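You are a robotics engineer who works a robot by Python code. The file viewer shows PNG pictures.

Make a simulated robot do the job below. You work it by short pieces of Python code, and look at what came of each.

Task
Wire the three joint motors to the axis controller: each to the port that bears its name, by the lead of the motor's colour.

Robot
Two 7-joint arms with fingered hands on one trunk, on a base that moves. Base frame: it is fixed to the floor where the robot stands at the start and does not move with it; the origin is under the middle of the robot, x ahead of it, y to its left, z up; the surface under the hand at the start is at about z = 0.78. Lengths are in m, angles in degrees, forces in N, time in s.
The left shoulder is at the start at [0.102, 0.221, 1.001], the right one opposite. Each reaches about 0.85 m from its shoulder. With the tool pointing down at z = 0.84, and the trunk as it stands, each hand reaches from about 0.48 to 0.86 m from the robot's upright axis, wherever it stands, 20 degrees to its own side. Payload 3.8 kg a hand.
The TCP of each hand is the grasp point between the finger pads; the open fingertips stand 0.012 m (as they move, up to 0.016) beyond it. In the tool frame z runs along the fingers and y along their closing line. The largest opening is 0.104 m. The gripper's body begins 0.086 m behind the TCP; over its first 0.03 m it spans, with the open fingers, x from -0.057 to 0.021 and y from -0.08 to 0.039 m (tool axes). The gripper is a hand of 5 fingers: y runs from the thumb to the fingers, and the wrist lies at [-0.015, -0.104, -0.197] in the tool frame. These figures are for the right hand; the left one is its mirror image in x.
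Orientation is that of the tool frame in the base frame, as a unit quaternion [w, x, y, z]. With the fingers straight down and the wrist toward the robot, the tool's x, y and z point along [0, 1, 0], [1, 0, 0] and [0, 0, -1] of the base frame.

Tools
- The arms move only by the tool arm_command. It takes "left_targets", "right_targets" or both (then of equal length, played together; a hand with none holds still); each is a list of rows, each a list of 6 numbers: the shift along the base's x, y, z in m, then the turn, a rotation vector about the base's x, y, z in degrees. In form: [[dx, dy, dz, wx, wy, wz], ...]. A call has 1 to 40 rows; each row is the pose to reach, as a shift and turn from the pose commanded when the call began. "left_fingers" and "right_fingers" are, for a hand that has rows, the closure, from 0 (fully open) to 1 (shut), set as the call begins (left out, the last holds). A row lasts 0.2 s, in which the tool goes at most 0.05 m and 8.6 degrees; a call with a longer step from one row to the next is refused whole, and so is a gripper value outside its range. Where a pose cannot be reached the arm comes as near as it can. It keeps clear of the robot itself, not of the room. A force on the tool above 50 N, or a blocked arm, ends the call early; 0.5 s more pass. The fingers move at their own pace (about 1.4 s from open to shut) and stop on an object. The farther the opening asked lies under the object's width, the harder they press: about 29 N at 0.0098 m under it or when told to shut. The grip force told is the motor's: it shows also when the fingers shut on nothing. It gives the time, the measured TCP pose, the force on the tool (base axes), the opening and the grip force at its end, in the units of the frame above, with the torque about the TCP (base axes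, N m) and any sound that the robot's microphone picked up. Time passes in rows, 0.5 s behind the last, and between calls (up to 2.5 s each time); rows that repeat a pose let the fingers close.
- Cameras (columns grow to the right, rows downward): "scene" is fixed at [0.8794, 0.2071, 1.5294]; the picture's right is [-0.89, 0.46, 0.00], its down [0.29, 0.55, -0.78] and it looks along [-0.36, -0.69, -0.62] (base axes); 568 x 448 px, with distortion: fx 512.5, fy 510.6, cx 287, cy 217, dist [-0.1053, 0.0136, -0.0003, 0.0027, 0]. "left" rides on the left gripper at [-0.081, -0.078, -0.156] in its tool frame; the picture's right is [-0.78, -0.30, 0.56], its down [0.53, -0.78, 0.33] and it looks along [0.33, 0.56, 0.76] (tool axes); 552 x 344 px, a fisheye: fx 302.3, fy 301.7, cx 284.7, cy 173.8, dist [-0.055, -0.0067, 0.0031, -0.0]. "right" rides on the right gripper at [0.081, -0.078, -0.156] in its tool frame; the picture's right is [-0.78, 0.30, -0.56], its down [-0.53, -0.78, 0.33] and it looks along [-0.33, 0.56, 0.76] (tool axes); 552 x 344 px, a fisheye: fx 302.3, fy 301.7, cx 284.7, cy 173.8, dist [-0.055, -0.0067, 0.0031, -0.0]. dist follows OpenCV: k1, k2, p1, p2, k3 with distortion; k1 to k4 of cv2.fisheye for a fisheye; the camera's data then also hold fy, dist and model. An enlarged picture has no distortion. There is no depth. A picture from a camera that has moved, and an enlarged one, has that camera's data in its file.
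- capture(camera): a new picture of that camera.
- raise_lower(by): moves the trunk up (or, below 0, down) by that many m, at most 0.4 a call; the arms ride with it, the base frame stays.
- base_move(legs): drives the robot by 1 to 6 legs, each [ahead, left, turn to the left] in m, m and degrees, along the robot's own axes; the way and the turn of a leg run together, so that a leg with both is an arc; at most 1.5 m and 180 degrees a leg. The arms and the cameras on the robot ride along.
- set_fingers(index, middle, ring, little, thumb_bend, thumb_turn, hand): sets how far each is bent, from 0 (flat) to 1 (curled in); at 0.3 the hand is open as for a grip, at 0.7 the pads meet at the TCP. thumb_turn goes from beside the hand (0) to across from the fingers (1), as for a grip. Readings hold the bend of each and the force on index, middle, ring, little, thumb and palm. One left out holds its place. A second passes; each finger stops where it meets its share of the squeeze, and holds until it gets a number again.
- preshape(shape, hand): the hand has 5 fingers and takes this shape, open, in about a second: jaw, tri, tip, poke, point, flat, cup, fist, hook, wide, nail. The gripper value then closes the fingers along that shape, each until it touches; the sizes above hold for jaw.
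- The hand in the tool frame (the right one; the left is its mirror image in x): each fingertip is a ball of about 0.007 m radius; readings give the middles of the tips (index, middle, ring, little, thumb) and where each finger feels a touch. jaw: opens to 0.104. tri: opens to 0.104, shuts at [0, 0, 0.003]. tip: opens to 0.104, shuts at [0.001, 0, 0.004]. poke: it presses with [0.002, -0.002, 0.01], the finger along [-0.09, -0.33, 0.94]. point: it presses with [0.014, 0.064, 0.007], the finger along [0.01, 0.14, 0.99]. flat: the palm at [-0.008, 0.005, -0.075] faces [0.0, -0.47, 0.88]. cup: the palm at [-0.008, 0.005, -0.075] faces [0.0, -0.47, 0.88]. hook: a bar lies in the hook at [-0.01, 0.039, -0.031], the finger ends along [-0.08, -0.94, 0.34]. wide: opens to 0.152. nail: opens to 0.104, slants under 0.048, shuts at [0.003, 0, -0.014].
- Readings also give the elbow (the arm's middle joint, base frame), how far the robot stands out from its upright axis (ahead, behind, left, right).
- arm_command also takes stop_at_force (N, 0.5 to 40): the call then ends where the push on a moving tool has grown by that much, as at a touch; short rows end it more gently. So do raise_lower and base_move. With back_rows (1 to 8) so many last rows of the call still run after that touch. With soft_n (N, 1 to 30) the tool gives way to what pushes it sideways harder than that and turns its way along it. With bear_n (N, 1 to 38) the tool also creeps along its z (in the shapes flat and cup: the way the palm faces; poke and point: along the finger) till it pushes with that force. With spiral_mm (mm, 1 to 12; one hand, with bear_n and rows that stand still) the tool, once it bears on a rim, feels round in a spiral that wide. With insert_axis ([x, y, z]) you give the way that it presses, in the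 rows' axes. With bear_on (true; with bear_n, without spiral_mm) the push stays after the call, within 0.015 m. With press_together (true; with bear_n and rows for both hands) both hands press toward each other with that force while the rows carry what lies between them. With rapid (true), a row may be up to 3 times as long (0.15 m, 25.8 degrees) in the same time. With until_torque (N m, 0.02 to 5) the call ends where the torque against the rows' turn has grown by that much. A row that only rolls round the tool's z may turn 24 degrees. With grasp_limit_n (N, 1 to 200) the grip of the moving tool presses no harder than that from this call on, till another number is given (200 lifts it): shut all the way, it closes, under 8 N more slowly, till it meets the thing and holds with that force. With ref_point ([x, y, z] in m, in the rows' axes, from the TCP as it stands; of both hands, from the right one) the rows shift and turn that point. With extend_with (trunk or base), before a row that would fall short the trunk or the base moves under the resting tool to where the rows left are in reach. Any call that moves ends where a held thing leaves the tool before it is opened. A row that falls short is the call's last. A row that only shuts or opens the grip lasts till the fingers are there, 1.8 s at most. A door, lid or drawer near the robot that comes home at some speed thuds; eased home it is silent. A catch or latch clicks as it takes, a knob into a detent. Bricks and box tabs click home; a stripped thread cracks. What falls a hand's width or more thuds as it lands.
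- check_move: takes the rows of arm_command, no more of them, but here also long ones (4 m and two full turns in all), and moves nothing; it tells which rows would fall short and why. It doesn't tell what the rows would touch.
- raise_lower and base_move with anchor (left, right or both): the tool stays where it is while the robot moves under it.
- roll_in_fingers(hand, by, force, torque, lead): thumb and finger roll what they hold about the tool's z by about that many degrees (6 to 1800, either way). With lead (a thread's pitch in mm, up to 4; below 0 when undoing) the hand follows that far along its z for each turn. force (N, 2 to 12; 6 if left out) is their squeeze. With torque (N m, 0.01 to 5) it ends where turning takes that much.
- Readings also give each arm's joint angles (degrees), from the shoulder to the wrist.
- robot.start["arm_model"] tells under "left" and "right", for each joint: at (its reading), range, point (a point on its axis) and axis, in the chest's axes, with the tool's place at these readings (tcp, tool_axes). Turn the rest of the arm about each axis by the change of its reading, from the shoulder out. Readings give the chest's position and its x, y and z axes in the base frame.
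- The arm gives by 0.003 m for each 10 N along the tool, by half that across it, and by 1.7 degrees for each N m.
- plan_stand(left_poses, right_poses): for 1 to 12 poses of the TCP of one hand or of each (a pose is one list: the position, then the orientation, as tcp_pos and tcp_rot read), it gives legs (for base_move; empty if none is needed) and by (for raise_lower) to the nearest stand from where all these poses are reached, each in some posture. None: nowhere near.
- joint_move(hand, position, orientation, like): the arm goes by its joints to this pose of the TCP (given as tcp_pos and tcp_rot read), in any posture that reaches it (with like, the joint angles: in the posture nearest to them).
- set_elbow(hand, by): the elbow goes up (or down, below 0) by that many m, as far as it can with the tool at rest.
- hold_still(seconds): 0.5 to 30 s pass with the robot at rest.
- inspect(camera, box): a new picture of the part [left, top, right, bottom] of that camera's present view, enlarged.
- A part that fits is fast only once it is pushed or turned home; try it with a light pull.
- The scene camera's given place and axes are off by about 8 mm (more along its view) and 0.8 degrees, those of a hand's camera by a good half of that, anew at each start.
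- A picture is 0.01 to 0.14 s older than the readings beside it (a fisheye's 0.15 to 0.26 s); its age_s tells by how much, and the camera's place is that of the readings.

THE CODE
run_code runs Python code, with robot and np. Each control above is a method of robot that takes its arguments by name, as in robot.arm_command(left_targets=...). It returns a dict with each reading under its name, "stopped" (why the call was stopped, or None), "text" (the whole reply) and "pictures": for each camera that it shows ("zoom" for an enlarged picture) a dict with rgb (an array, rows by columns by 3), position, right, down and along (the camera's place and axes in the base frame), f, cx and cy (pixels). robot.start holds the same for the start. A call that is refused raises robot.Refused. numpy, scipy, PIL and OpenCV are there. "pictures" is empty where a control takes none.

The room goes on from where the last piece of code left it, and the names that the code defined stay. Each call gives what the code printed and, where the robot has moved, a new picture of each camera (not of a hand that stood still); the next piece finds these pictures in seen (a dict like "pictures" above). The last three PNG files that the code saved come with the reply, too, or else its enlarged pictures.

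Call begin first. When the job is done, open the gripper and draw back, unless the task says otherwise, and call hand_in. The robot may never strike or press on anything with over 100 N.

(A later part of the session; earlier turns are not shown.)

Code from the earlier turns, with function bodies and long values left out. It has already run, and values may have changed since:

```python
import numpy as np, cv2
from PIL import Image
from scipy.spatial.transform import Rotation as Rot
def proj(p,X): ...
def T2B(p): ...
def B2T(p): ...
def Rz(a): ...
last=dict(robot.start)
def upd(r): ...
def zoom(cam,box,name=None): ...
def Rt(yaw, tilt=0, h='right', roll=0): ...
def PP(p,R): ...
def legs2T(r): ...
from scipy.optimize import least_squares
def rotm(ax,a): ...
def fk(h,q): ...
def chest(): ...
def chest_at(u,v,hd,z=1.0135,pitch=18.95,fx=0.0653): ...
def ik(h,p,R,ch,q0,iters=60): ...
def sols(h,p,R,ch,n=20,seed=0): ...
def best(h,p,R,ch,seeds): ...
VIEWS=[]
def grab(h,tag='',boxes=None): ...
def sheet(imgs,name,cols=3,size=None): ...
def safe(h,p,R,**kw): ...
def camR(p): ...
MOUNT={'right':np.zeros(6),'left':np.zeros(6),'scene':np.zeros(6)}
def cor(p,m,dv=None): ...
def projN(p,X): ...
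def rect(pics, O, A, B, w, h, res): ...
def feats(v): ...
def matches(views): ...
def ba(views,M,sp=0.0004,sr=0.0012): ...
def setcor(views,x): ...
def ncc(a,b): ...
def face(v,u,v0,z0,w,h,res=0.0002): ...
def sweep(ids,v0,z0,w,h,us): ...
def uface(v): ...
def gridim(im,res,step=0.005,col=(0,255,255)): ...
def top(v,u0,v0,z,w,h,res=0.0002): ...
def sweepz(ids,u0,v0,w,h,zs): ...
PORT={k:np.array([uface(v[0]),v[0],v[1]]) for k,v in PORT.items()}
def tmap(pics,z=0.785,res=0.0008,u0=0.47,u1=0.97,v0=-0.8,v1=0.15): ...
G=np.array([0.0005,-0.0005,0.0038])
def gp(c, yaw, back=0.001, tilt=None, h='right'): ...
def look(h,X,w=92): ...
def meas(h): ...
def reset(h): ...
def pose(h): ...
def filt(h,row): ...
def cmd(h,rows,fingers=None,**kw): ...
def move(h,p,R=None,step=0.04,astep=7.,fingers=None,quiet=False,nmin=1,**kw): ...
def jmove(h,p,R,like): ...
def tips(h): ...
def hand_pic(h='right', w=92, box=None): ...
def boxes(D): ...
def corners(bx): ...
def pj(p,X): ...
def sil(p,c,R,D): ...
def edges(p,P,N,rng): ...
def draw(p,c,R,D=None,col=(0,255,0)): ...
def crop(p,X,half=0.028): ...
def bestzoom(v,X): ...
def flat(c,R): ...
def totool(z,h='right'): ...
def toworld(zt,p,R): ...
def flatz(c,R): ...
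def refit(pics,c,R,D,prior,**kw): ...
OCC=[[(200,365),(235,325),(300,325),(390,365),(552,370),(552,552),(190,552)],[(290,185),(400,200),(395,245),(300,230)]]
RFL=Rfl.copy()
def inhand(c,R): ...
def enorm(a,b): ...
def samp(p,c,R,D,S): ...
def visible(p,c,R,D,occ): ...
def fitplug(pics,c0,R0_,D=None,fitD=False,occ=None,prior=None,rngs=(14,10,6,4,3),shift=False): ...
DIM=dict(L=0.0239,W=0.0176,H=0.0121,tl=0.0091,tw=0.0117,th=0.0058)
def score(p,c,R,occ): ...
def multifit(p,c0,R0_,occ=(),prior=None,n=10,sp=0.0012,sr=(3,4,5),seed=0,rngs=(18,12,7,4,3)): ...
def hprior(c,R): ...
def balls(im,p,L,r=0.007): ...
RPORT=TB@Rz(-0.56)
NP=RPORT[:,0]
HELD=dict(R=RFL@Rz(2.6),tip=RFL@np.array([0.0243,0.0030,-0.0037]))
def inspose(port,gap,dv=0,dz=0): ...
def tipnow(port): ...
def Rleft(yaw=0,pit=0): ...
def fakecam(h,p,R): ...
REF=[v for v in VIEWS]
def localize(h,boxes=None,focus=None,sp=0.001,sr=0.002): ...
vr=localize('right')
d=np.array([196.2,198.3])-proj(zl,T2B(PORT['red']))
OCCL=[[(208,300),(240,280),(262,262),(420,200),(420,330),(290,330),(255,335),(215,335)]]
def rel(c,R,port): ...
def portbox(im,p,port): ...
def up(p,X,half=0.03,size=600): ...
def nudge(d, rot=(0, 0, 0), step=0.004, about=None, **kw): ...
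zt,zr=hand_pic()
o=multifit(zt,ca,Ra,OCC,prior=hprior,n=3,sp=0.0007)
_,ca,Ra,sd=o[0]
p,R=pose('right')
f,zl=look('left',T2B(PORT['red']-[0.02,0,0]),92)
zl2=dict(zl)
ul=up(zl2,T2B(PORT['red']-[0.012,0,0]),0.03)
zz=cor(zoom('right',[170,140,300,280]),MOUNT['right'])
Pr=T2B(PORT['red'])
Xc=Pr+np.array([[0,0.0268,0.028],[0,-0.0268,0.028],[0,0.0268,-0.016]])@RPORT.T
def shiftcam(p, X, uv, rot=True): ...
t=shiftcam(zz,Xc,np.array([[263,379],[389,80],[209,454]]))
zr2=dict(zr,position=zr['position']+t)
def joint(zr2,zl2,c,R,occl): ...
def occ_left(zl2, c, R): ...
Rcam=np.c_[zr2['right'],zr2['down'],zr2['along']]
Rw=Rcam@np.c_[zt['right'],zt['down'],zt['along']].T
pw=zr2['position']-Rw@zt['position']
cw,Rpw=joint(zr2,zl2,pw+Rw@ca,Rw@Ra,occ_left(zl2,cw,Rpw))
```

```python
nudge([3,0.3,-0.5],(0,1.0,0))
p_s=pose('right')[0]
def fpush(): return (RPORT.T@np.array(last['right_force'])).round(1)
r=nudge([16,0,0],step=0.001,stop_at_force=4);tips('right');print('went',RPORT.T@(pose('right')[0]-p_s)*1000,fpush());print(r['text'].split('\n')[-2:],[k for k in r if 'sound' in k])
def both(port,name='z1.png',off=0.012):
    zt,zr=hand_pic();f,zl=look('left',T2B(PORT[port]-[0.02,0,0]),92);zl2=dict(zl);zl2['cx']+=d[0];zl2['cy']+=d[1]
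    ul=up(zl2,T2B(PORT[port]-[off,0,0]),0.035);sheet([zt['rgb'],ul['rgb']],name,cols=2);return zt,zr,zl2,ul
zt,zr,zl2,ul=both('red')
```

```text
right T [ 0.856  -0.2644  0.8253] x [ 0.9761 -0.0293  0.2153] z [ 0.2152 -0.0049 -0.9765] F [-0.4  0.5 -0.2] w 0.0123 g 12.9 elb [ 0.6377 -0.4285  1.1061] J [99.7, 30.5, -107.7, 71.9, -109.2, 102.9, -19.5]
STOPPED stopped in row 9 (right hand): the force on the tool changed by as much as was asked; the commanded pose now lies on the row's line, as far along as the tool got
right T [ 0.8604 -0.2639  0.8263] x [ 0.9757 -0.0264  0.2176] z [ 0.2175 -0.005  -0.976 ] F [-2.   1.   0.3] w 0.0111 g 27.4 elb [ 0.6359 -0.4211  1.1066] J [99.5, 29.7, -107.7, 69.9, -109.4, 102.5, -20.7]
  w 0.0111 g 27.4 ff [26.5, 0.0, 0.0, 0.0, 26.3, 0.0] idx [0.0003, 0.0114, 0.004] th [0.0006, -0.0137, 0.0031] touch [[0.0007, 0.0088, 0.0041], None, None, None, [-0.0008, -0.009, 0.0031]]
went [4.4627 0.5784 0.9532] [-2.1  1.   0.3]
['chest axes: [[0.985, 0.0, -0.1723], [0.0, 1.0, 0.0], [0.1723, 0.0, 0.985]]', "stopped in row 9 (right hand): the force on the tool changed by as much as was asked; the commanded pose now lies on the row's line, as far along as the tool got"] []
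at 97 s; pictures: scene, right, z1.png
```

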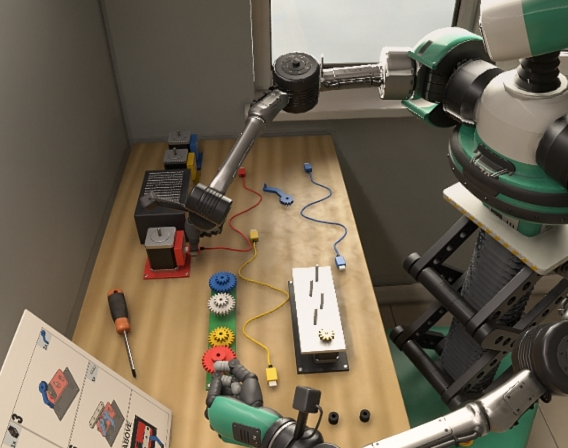

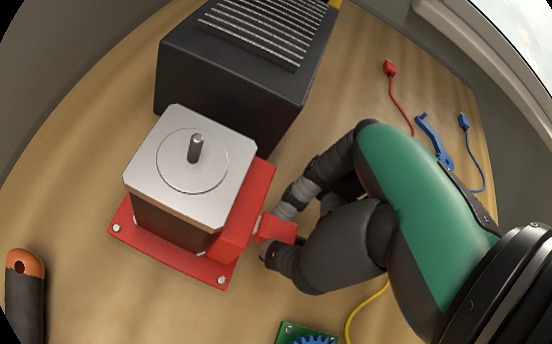

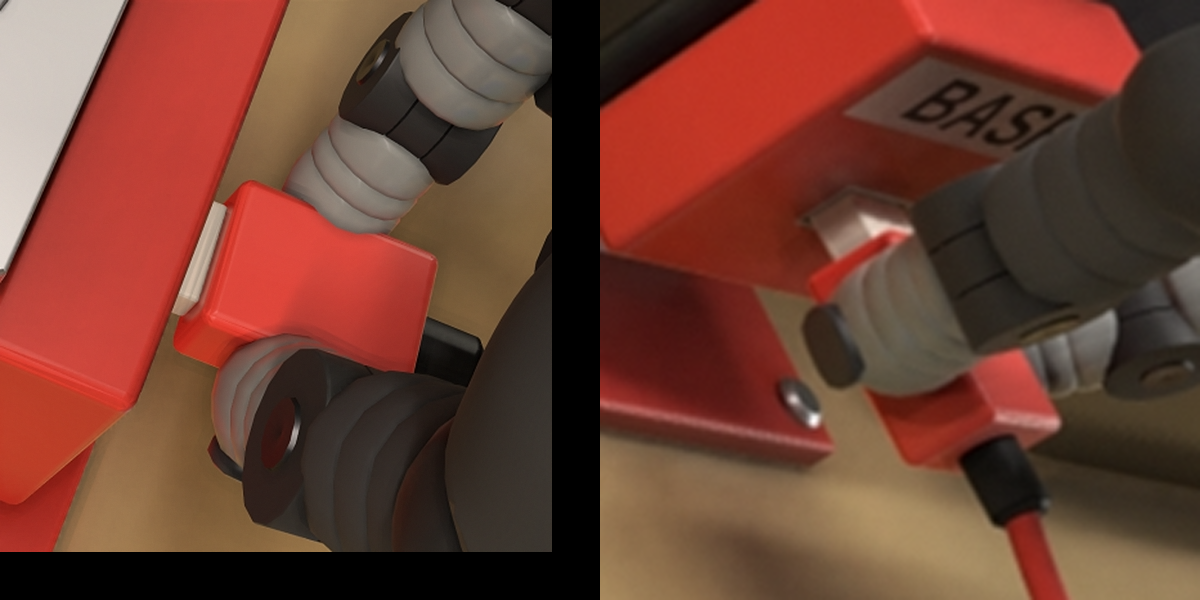

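```python
f,zl=look('left',T2B(PORT['red']-[0.02,0,0]),92);zl2=dict(zl);zl2['cx']+=d[0];zl2['cy']+=d[1]
u2=up(zl2,T2B(PORT['red']-[0.003,0,0]),0.014)
a=np.clip((u2['rgb']/255.)**0.7*255,0,255).astype(np.uint8)
u3=dict(u2,rgb=a)
cw=T2B(PORT['red'])-NP*(DIM['L']/2+DIM['tl'])
sheet([a,portbox(draw(u3,cw,RPORT),u3,'red')],'z1.png',cols=2)
r=upd(robot.hold_still(seconds=1));print(fpush(),RPORT.T@np.array(r['right_wrist_torque']))
```

```text
[-1.6  0.1  1. ] [-0.0051 -0.0132  0.03  ]
at 98 s; pictures: scene, z1.png
```

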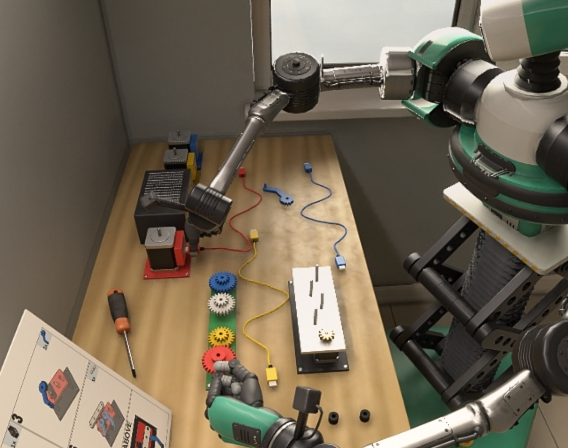

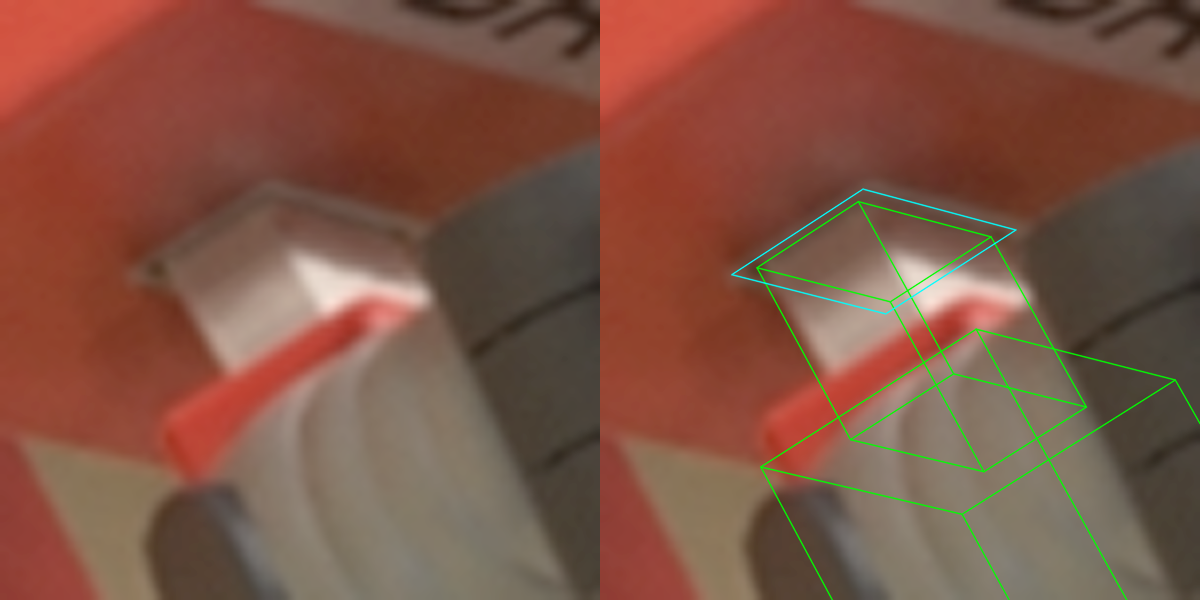

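```python
cmd('right',[np.r_[RPORT@np.array([0,0,-0.0005]),0,0,0]]*2)
def push(dist,F,step=0.001):
    n=int(round(dist/step));r=cmd('right',[np.r_[NP*step*(k+1),0,0,0] for k in range(n)],stop_at_force=F)
    print('went',(RPORT.T@(meas('right')[0]-p_s)*1000).round(1),'F',fpush(),'T',(RPORT.T@np.array(r['right_wrist_torque'])).round(2),[l for l in r['text'].split('\n') if 'sound' in l or 'click' in l]);tips('right');return r
r=push(0.012,10)
zt,zr,zl2,ul=both('red')
```

```text
STOPPED stopped in row 10 (right hand): the force on the tool changed by as much as was asked; the commanded pose now lies on the row's line, as far along as the tool got
went [9.1 1.1 0.9] F [-8.4  0.5  1.5] T [0.   0.02 0.02] []
  w 0.0106 g 28.4 ff [27.1, 0.1, 0.1, 0.0, 28.1, 0.0] idx [0.0003, 0.0114, 0.004] th [-0.0001, -0.0137, 0.0039] touch [[0.0005, 0.0093, 0.0039], None, None, None, [0.0005, -0.0092, 0.0032]]
at 101 s; pictures: scene, z1.png
```

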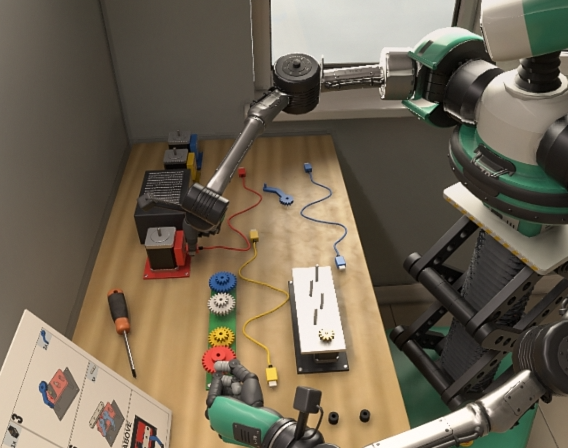

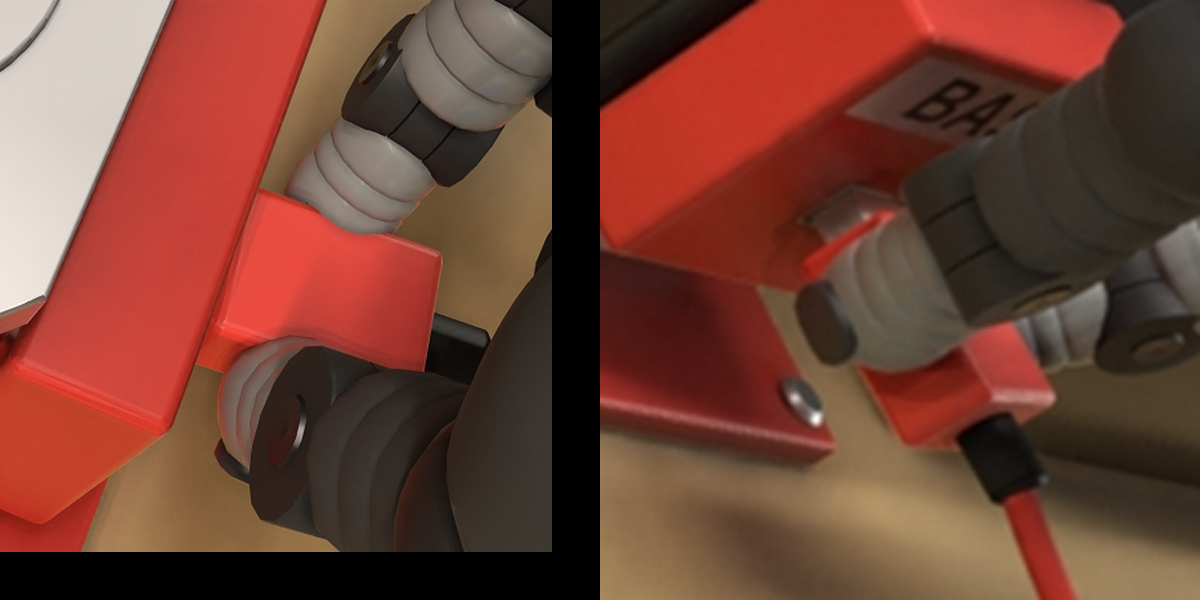

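```python
OCC2=OCC+[[(0,0),(335,0),(262,190),(190,420),(0,552)]]
o=multifit(zt,np.array([0.0,-0.003,0.005]),RFL@Rz(6),OCC2,prior=hprior,n=8,sp=0.001);_,ca,Ra,sd=o[0];inhand(ca,Ra)
p,R=pose('right');rel(p+R@ca,R@Ra,'red')
u2=up(zl2,T2B(PORT['red']-[0.012,0,0]),0.025);u3=dict(u2,rgb=np.clip((u2['rgb']/255.)**0.7*255,0,255).astype(np.uint8))
cw=T2B(PORT['red'])-NP*(DIM['L']/2+0.005)
sheet([draw(zt,ca,Ra),portbox(draw(u3,cw,RPORT),u3,'red')],'z1.png',cols=2)
```

```text
scores [2.3, 2.3, 2.3, 2.3, 2.3, 2.3, 2.3, 2.3]
centre [-0.5377 -1.6063  5.4946] yaw,pitch(+ nose down),roll [ 7.5 -3.4  1.5] tip in plug axes [21.7267  4.3677 -4.199 ]
tip from port mm [5.8  3.87 0.3 ] yaw,pitch(+down),roll [ 6.6 -0.5  1.7]
at 101 s; pictures: z1.png
```

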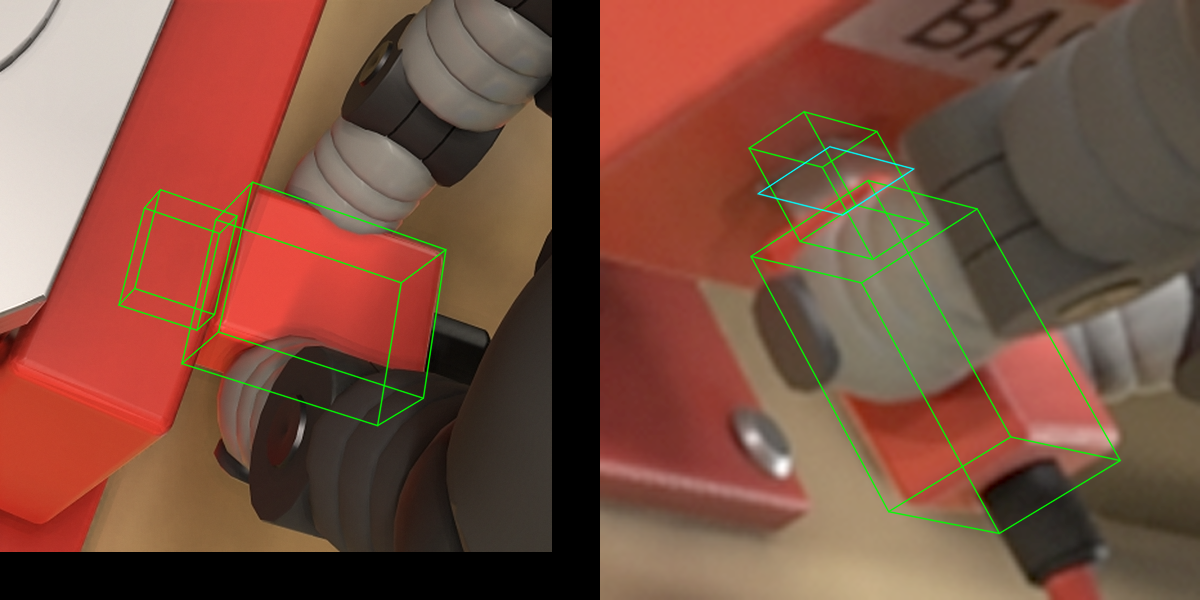

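```python
def pivot(rot,arm=0.017,d=(0,0,0),n=4):
    p,R=pose('right');M=p+R@G+NP*arm;rows=[]
    for k in range(1,n+1):
        dR=RPORT@Rot.from_euler('ZYX',np.array(rot)*k/n,degrees=True).as_matrix()@RPORT.T
        rows.append(np.r_[M+dR@(p-M)-p+RPORT@np.array(d)*1e-3*k/n,Rot.from_matrix(dR).as_rotvec(degrees=True)])
    r=cmd('right',rows+[rows[-1]]*2)
    print('went',(RPORT.T@(meas('right')[0]-p_s)*1000).round(1),'F',fpush(),'T',(RPORT.T@np.array(r['right_wrist_torque'])).round(2),[l for l in r['text'].split('\n') if 'sound' in l or 'click' in l]);return r
pivot((-6.5,0,0))
zt,zr,zl2,ul=both('red','z0.png')
r=push(0.008,6)
zt,zr,zl2,ul=both('red')
o=multifit(zt,ca,Ra,OCC2,prior=hprior,n=3,sp=0.001);_,ca,Ra,sd=o[0];inhand(ca,Ra)
p,R=pose('right');rel(p+R@ca,R@Ra,'red')
```

```text
went [ 9.4  3.3 -0.3] F [-6.7  2.   1.5] T [-0.01  0.01  0.06] []
STOPPED stopped in row 8 (right hand): the force on the tool changed by as much as was asked; the commanded pose now lies on the row's line, as far along as the tool got
went [13.3  2.8 -0.2] F [-6.7 -0.7  1.4] T [-0.02  0.02  0.09] []
  w 0.0107 g 28.8 ff [28.4, 0.0, 0.1, 0.0, 28.0, 0.1] idx [0.0003, 0.0114, 0.004] th [-0.0003, -0.0138, 0.0029] touch [[-0.0005, 0.0095, 0.0048], None, None, None, [0.0012, -0.0096, 0.003]]
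scores [2.02, 2.02, 0.96]
centre [-0.1608 -1.5701  5.6935] yaw,pitch(+ nose down),roll [ 5.9 -3.5  1.4] tip in plug axes [22.208   3.7538 -4.2594]
tip from port mm [10.67  2.49 -0.91] yaw,pitch(+down),roll [-1.4 -0.5  1.5]
at 105 s; pictures: scene, right, z0.png, z1.png
```

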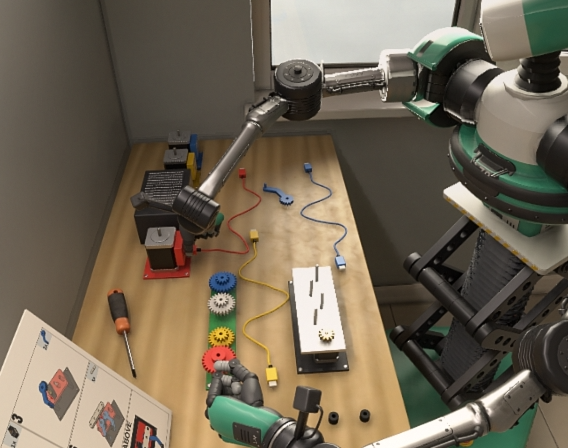

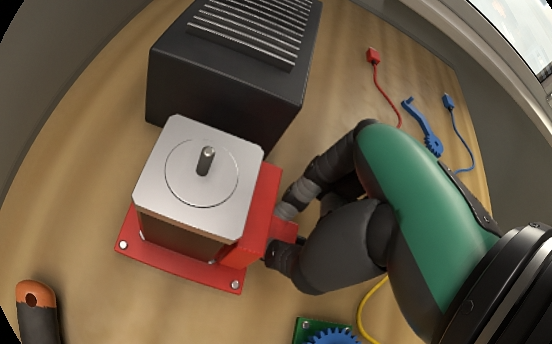

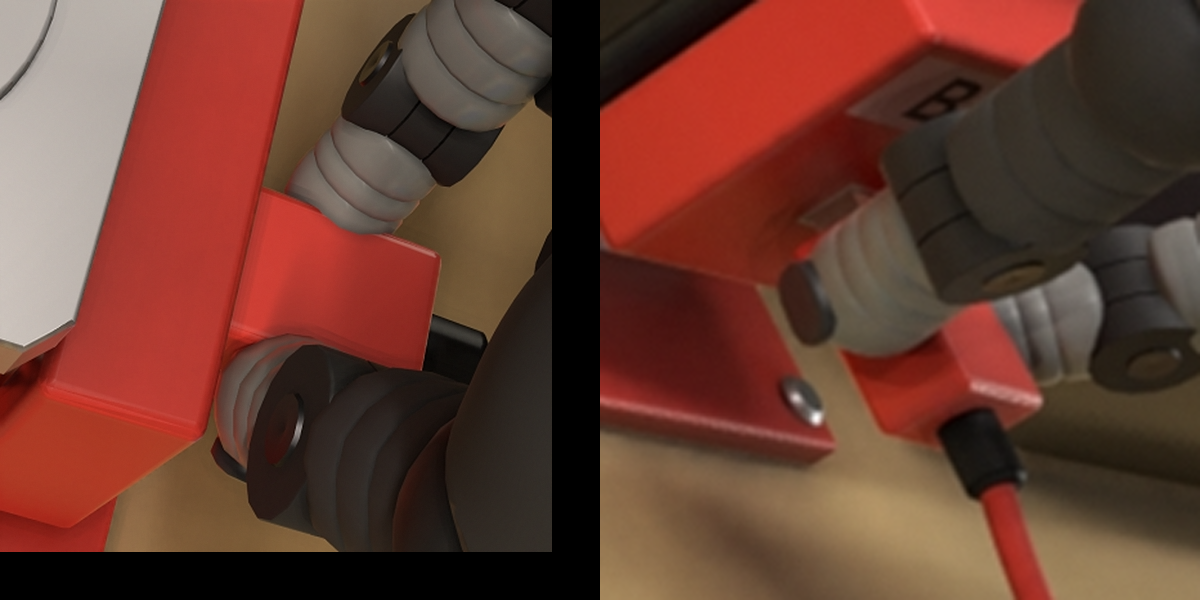

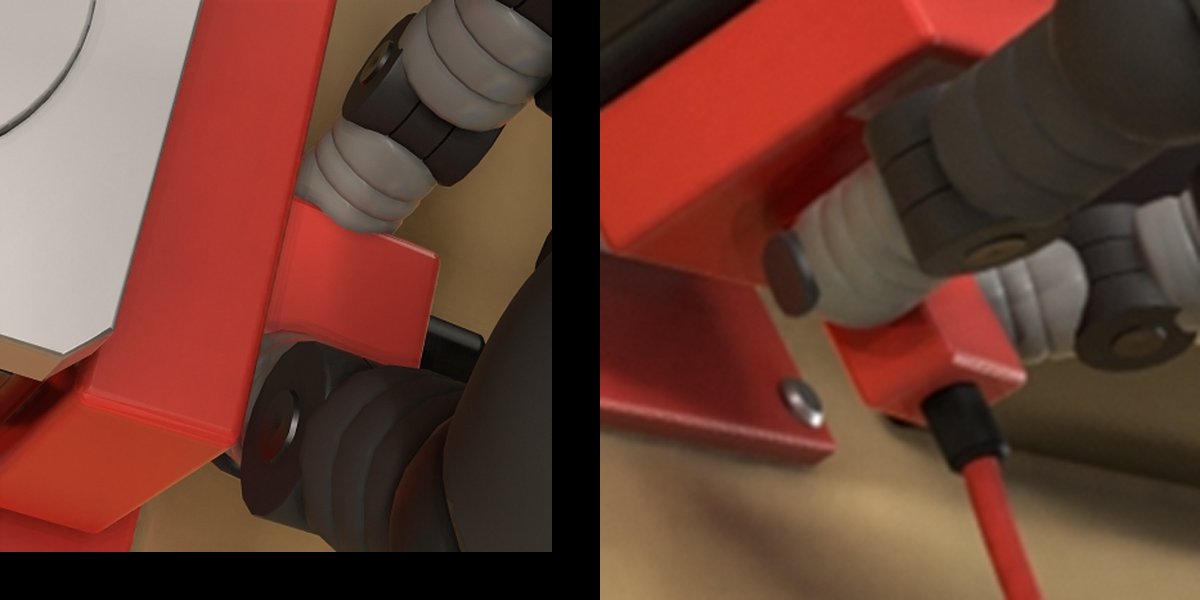

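```python
ul0=ul['rgb'].copy()
r=push(0.006,10,step=0.0005)
zt,zr,zl2,ul=both('red')
u2=up(zl2,T2B(PORT['red']-[0.012,0,0]),0.025);u3=dict(u2,rgb=np.clip((u2['rgb']/255.)**0.7*255,0,255).astype(np.uint8))
cw=T2B(PORT['red'])-NP*(DIM['L']/2)
sheet([ul0,ul['rgb'],u3['rgb'],portbox(draw(u3,cw,RPORT),u3,'red')],'z1.png',cols=2)
```

```text
STOPPED stopped in row 12 (right hand): the force on the tool changed by as much as was asked; the commanded pose now lies on the row's line, as far along as the tool got
went [13.3  2.7 -0.2] F [-5.7  0.1  0.4] T [-0.02 -0.01  0.1 ] []
  w 0.0108 g 29.6 ff [28.4, 0.1, 0.0, 0.0, 29.3, 0.0] idx [0.0003, 0.0114, 0.004] th [0.0013, -0.0144, 0.0026] touch [[0.0001, 0.0091, 0.0034], None, None, None, [0.002, -0.0086, 0.0037]]
at 108 s; pictures: scene, z1.png
```

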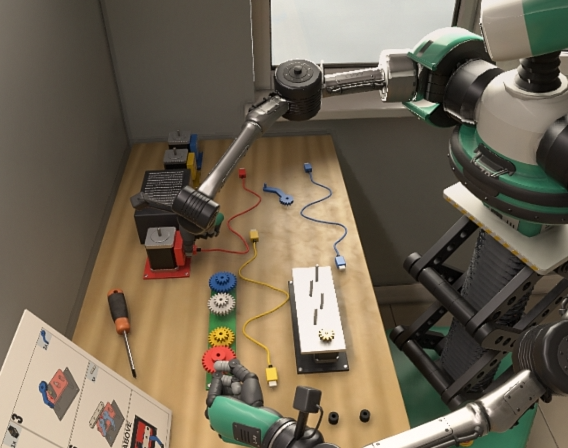

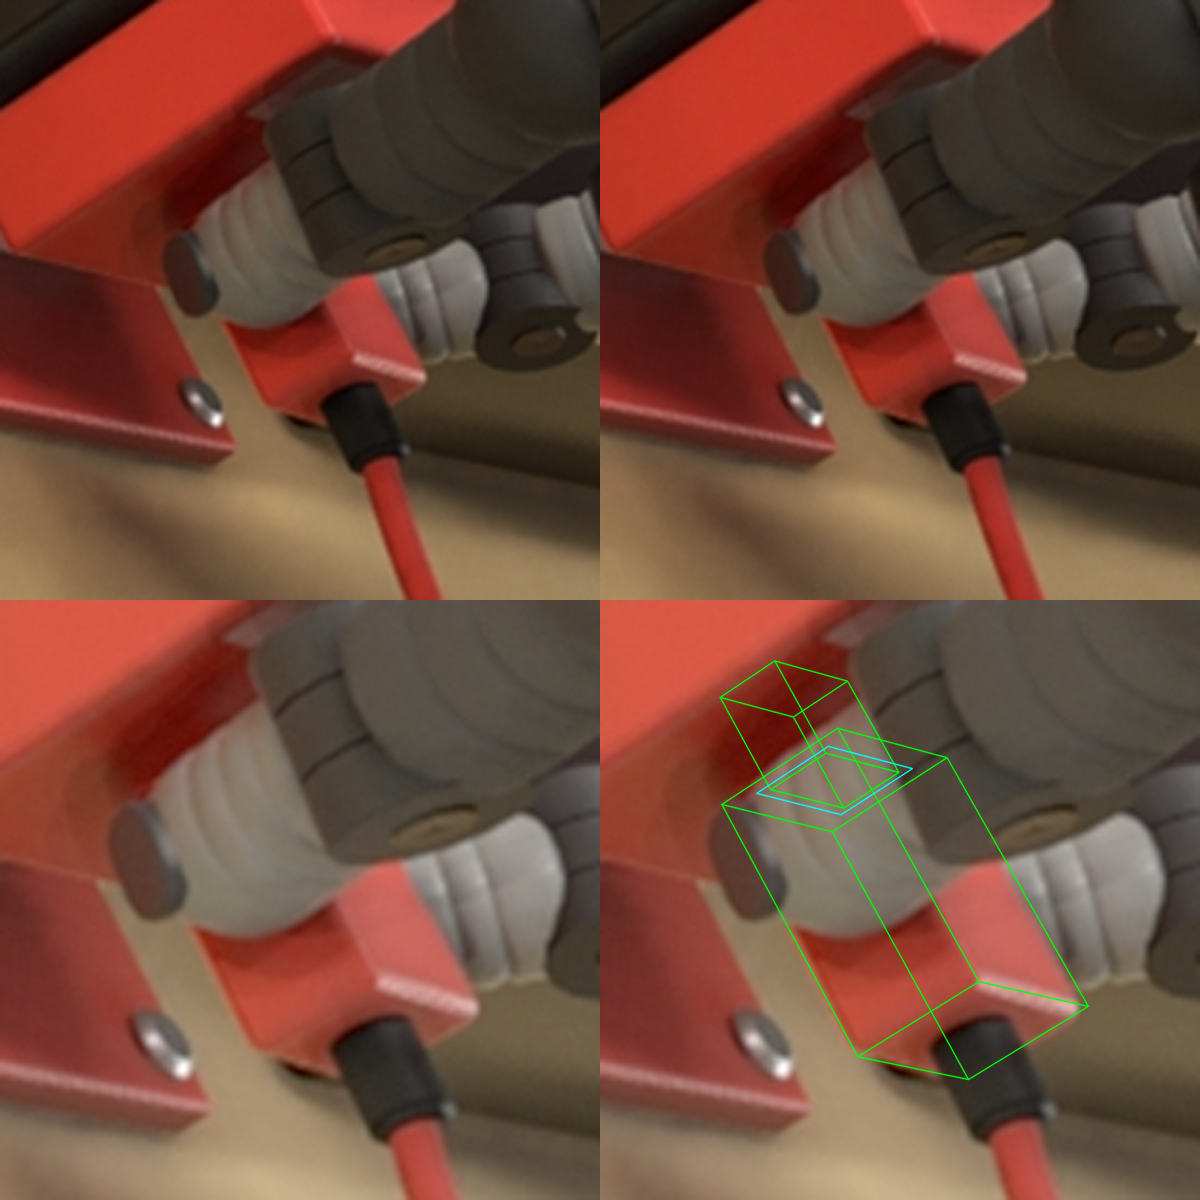

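```python
def step_(dmm,n=3):
    r=cmd('right',[np.r_[RPORT@np.array(dmm)*1e-3,0,0,0]]*n);print('went',(RPORT.T@(meas('right')[0]-p_s)*1000).round(1),'F',fpush());return r
for k in range(4):
    step_([-1,0,0])
    if fpush()[0]>2.0: break
zt,zr,zl2,ul=both('red','z0.png')
sheet([ul0,ul['rgb']],'z1.png',cols=2)
```

```text
went [13.4  2.6 -0.1] F [-6.8  1.   0.8]
went [11.2  2.2  0.7] F [-3.7  0.1  1. ]
went [10.7  2.5  0.7] F [-3.3  0.1 -0.1]
went [10.5  2.5  0.7] F [-2.1 -0.2  0.9]
at 110 s; pictures: scene, z0.png, z1.png
```

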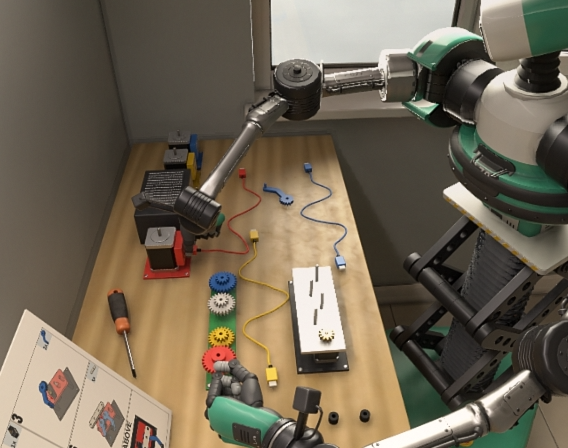

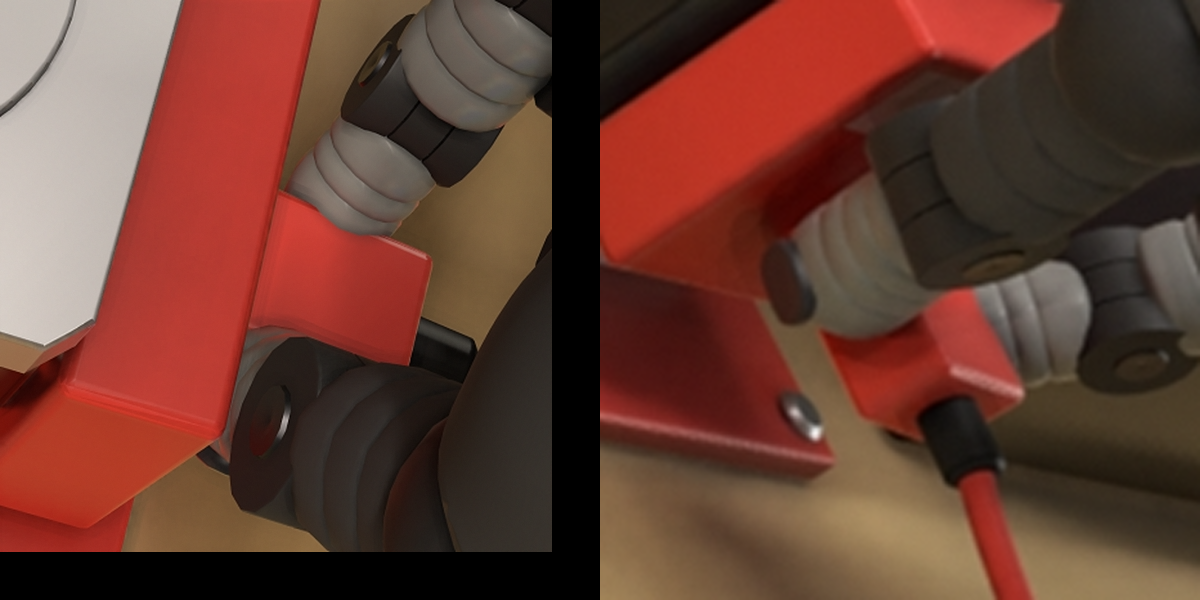

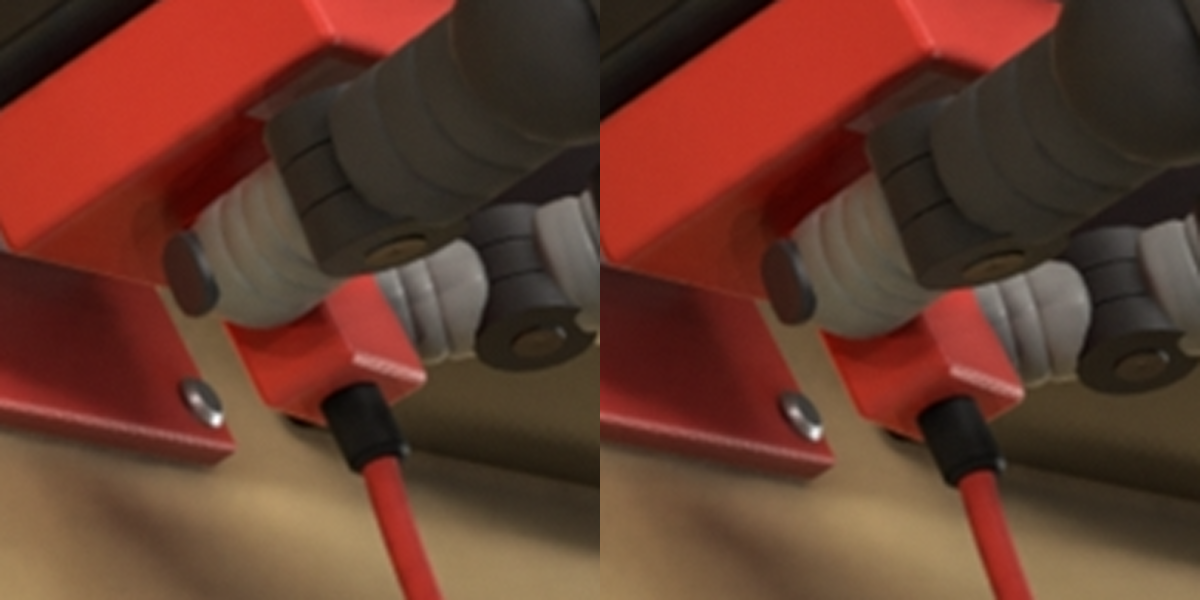

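```python
for k in range(5):
    step_([-0.8,0,0],4)
    if fpush()[0]>1.8: break
tips('right')
zt,zr,zl2,ul=both('red','z0.png')
sheet([ul0,ul['rgb']],'z1.png',cols=2)
```

```text
went [10.4  3.5 -1. ] F [-0.4  2.8  1.4]
went [10.   3.6 -1. ] F [1.3 4.  0.8]
went [10.1  3.6 -1. ] F [2.4 3.2 0.5]
  w 0.0114 g 29.3 ff [26.1, 0.0, 0.0, 0.0, 29.5, 0.0] idx [0.0003, 0.0114, 0.004] th [0.0017, -0.0149, 0.0026] touch [[0.0011, 0.0079, 0.0029], None, None, None, [0.0028, -0.009, 0.0029]]
at 113 s; pictures: scene, z0.png, z1.png
```

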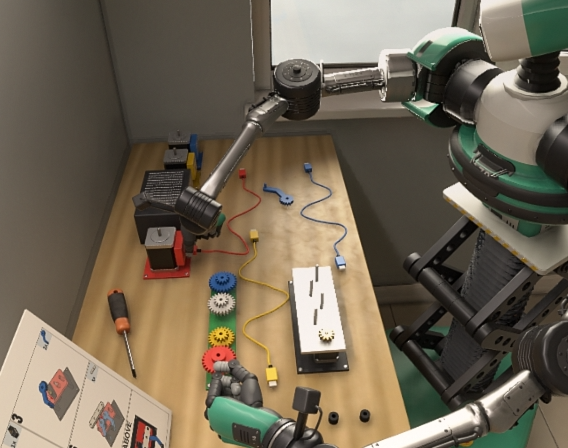

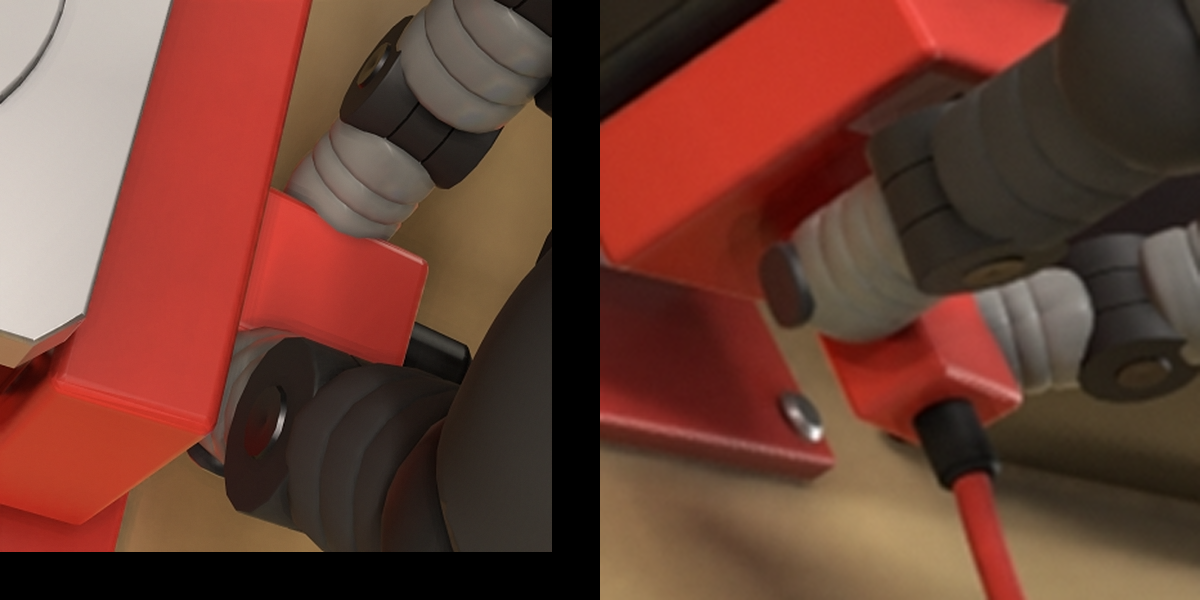

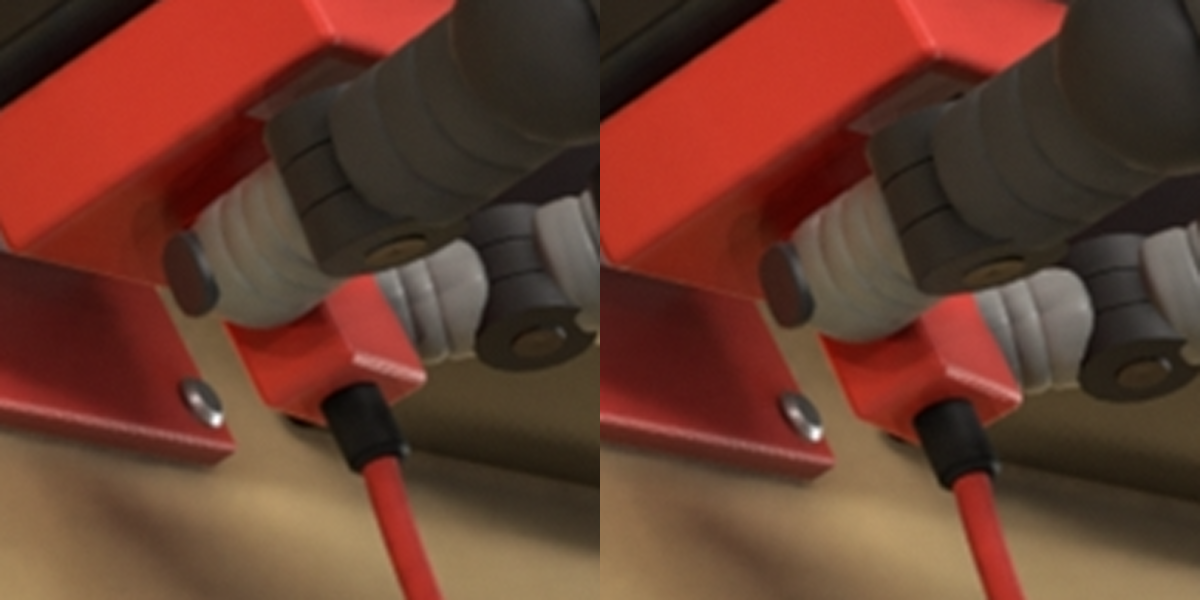

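```python
step_([3.5,0,0],4)
cmd('right',[[0]*6]*4,fingers=0.68);tips('right');print(fpush())
p,R=pose('right');move('right',p-NP*0.004+[0,0,0.02],R,step=0.005,stop_at_force=5)
p,R=pose('right');move('right',p-NP*0.02+[0,0,0.06],R,step=0.02)
f,zl=look('left',T2B(PORT['red']-[0.02,0,0]),92);ul=up(zl,T2B(PORT['red']-[0.012,0,0]),0.035)
f,zr=look('right',T2B(PORT['red']-[0.012,0,0]),92)
sheet([zr['rgb'],ul['rgb']],'z1.png',cols=2)
```

```text
went [10.8  1.8  0.5] F [-4.5  2.3  1.5]
  w 0.033 g 0.0 ff [0.1, 0.1, 0.0, 0.1, 0.0, 0.1] idx [0.0002, 0.0238, 0.0034] th [-0.0004, -0.0248, 0.003] touch [[0.0013, 0.0074, 0.0033], None, None, None, [0.002, -0.0102, 0.0024]]
[0.5 0.4 0.4]
right T [ 0.8637 -0.2621  0.8452] x [ 0.9672 -0.1389  0.2127] z [ 0.2101 -0.0339 -0.9771] F [ 0.7 -0.   0.3] w 0.033 g 0.0 elb [ 0.6361 -0.4117  1.1106] J [100.0, 27.2, -106.0, 64.4, -106.6, 106.7, -18.6]
right T [ 0.844  -0.2623  0.9048] x [ 0.9672 -0.1395  0.2125] z [ 0.2097 -0.0342 -0.9772] F [0.  0.4 0.9] w 0.033 g 0.1 elb [ 0.634  -0.4242  1.1652] J [112.5, 28.9, -114.8, 73.0, -95.6, 108.1, -15.5]
at 119 s; pictures: scene, right, z1.png
```

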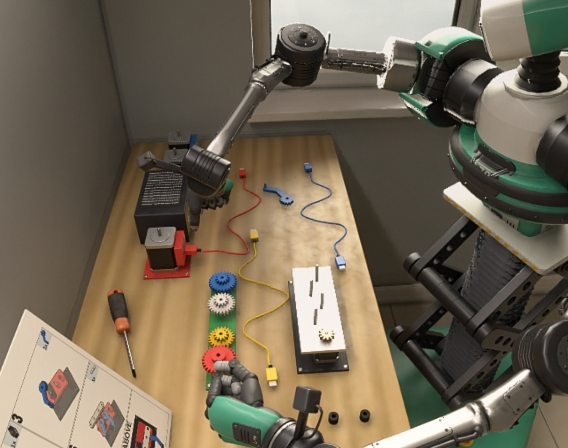

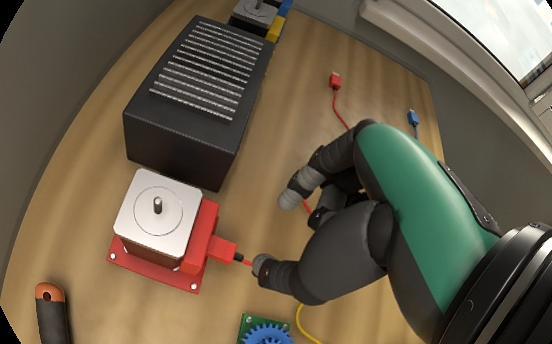

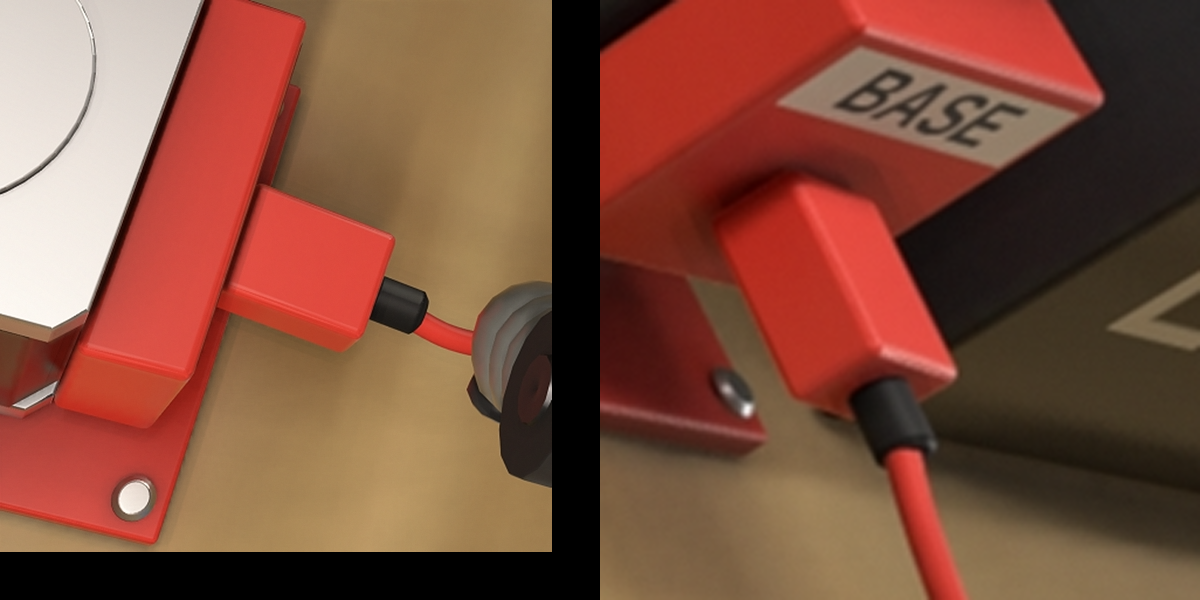

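```python
def scenemap(name='map.png',z=0.785):
    full=robot.capture(camera='scene')['pictures']['scene']
    ps=[full]+[zoom('scene',b) for b in ([170,130,290,225],[250,130,370,225],[170,205,290,300],[250,205,370,300])]
    im=tmap(ps,z);Image.fromarray(im).save(name);return ps
safe('right',T2B([0.76,-0.42,0.95]),Rt(-150,15))
upd(robot.hold_still(seconds=0.5))
def handmap(name='map2.png',z=0.785):
    v=grab('right');VIEWS.pop();v['c']=[cor(p,MOUNT['right']) for p in [v['full']]+v['zs']]
    Image.fromarray(tmap(v['c'],z)).save(name);return v
ps=scenemap();vm=handmap()
```

```text
right T [ 0.7591 -0.4214  0.9502] x [ 0.4831 -0.8368  0.2577] z [ 0.1355 -0.2193 -0.9662] F [0.8 0.  0. ] w 0.033 g 0.1 elb [ 0.5933 -0.5423  1.2078] J [131.8, 51.3, -131.4, 88.7, -68.6, 114.9, 26.0]
at 122 s; pictures: scene, right, map.png, map2.png
```

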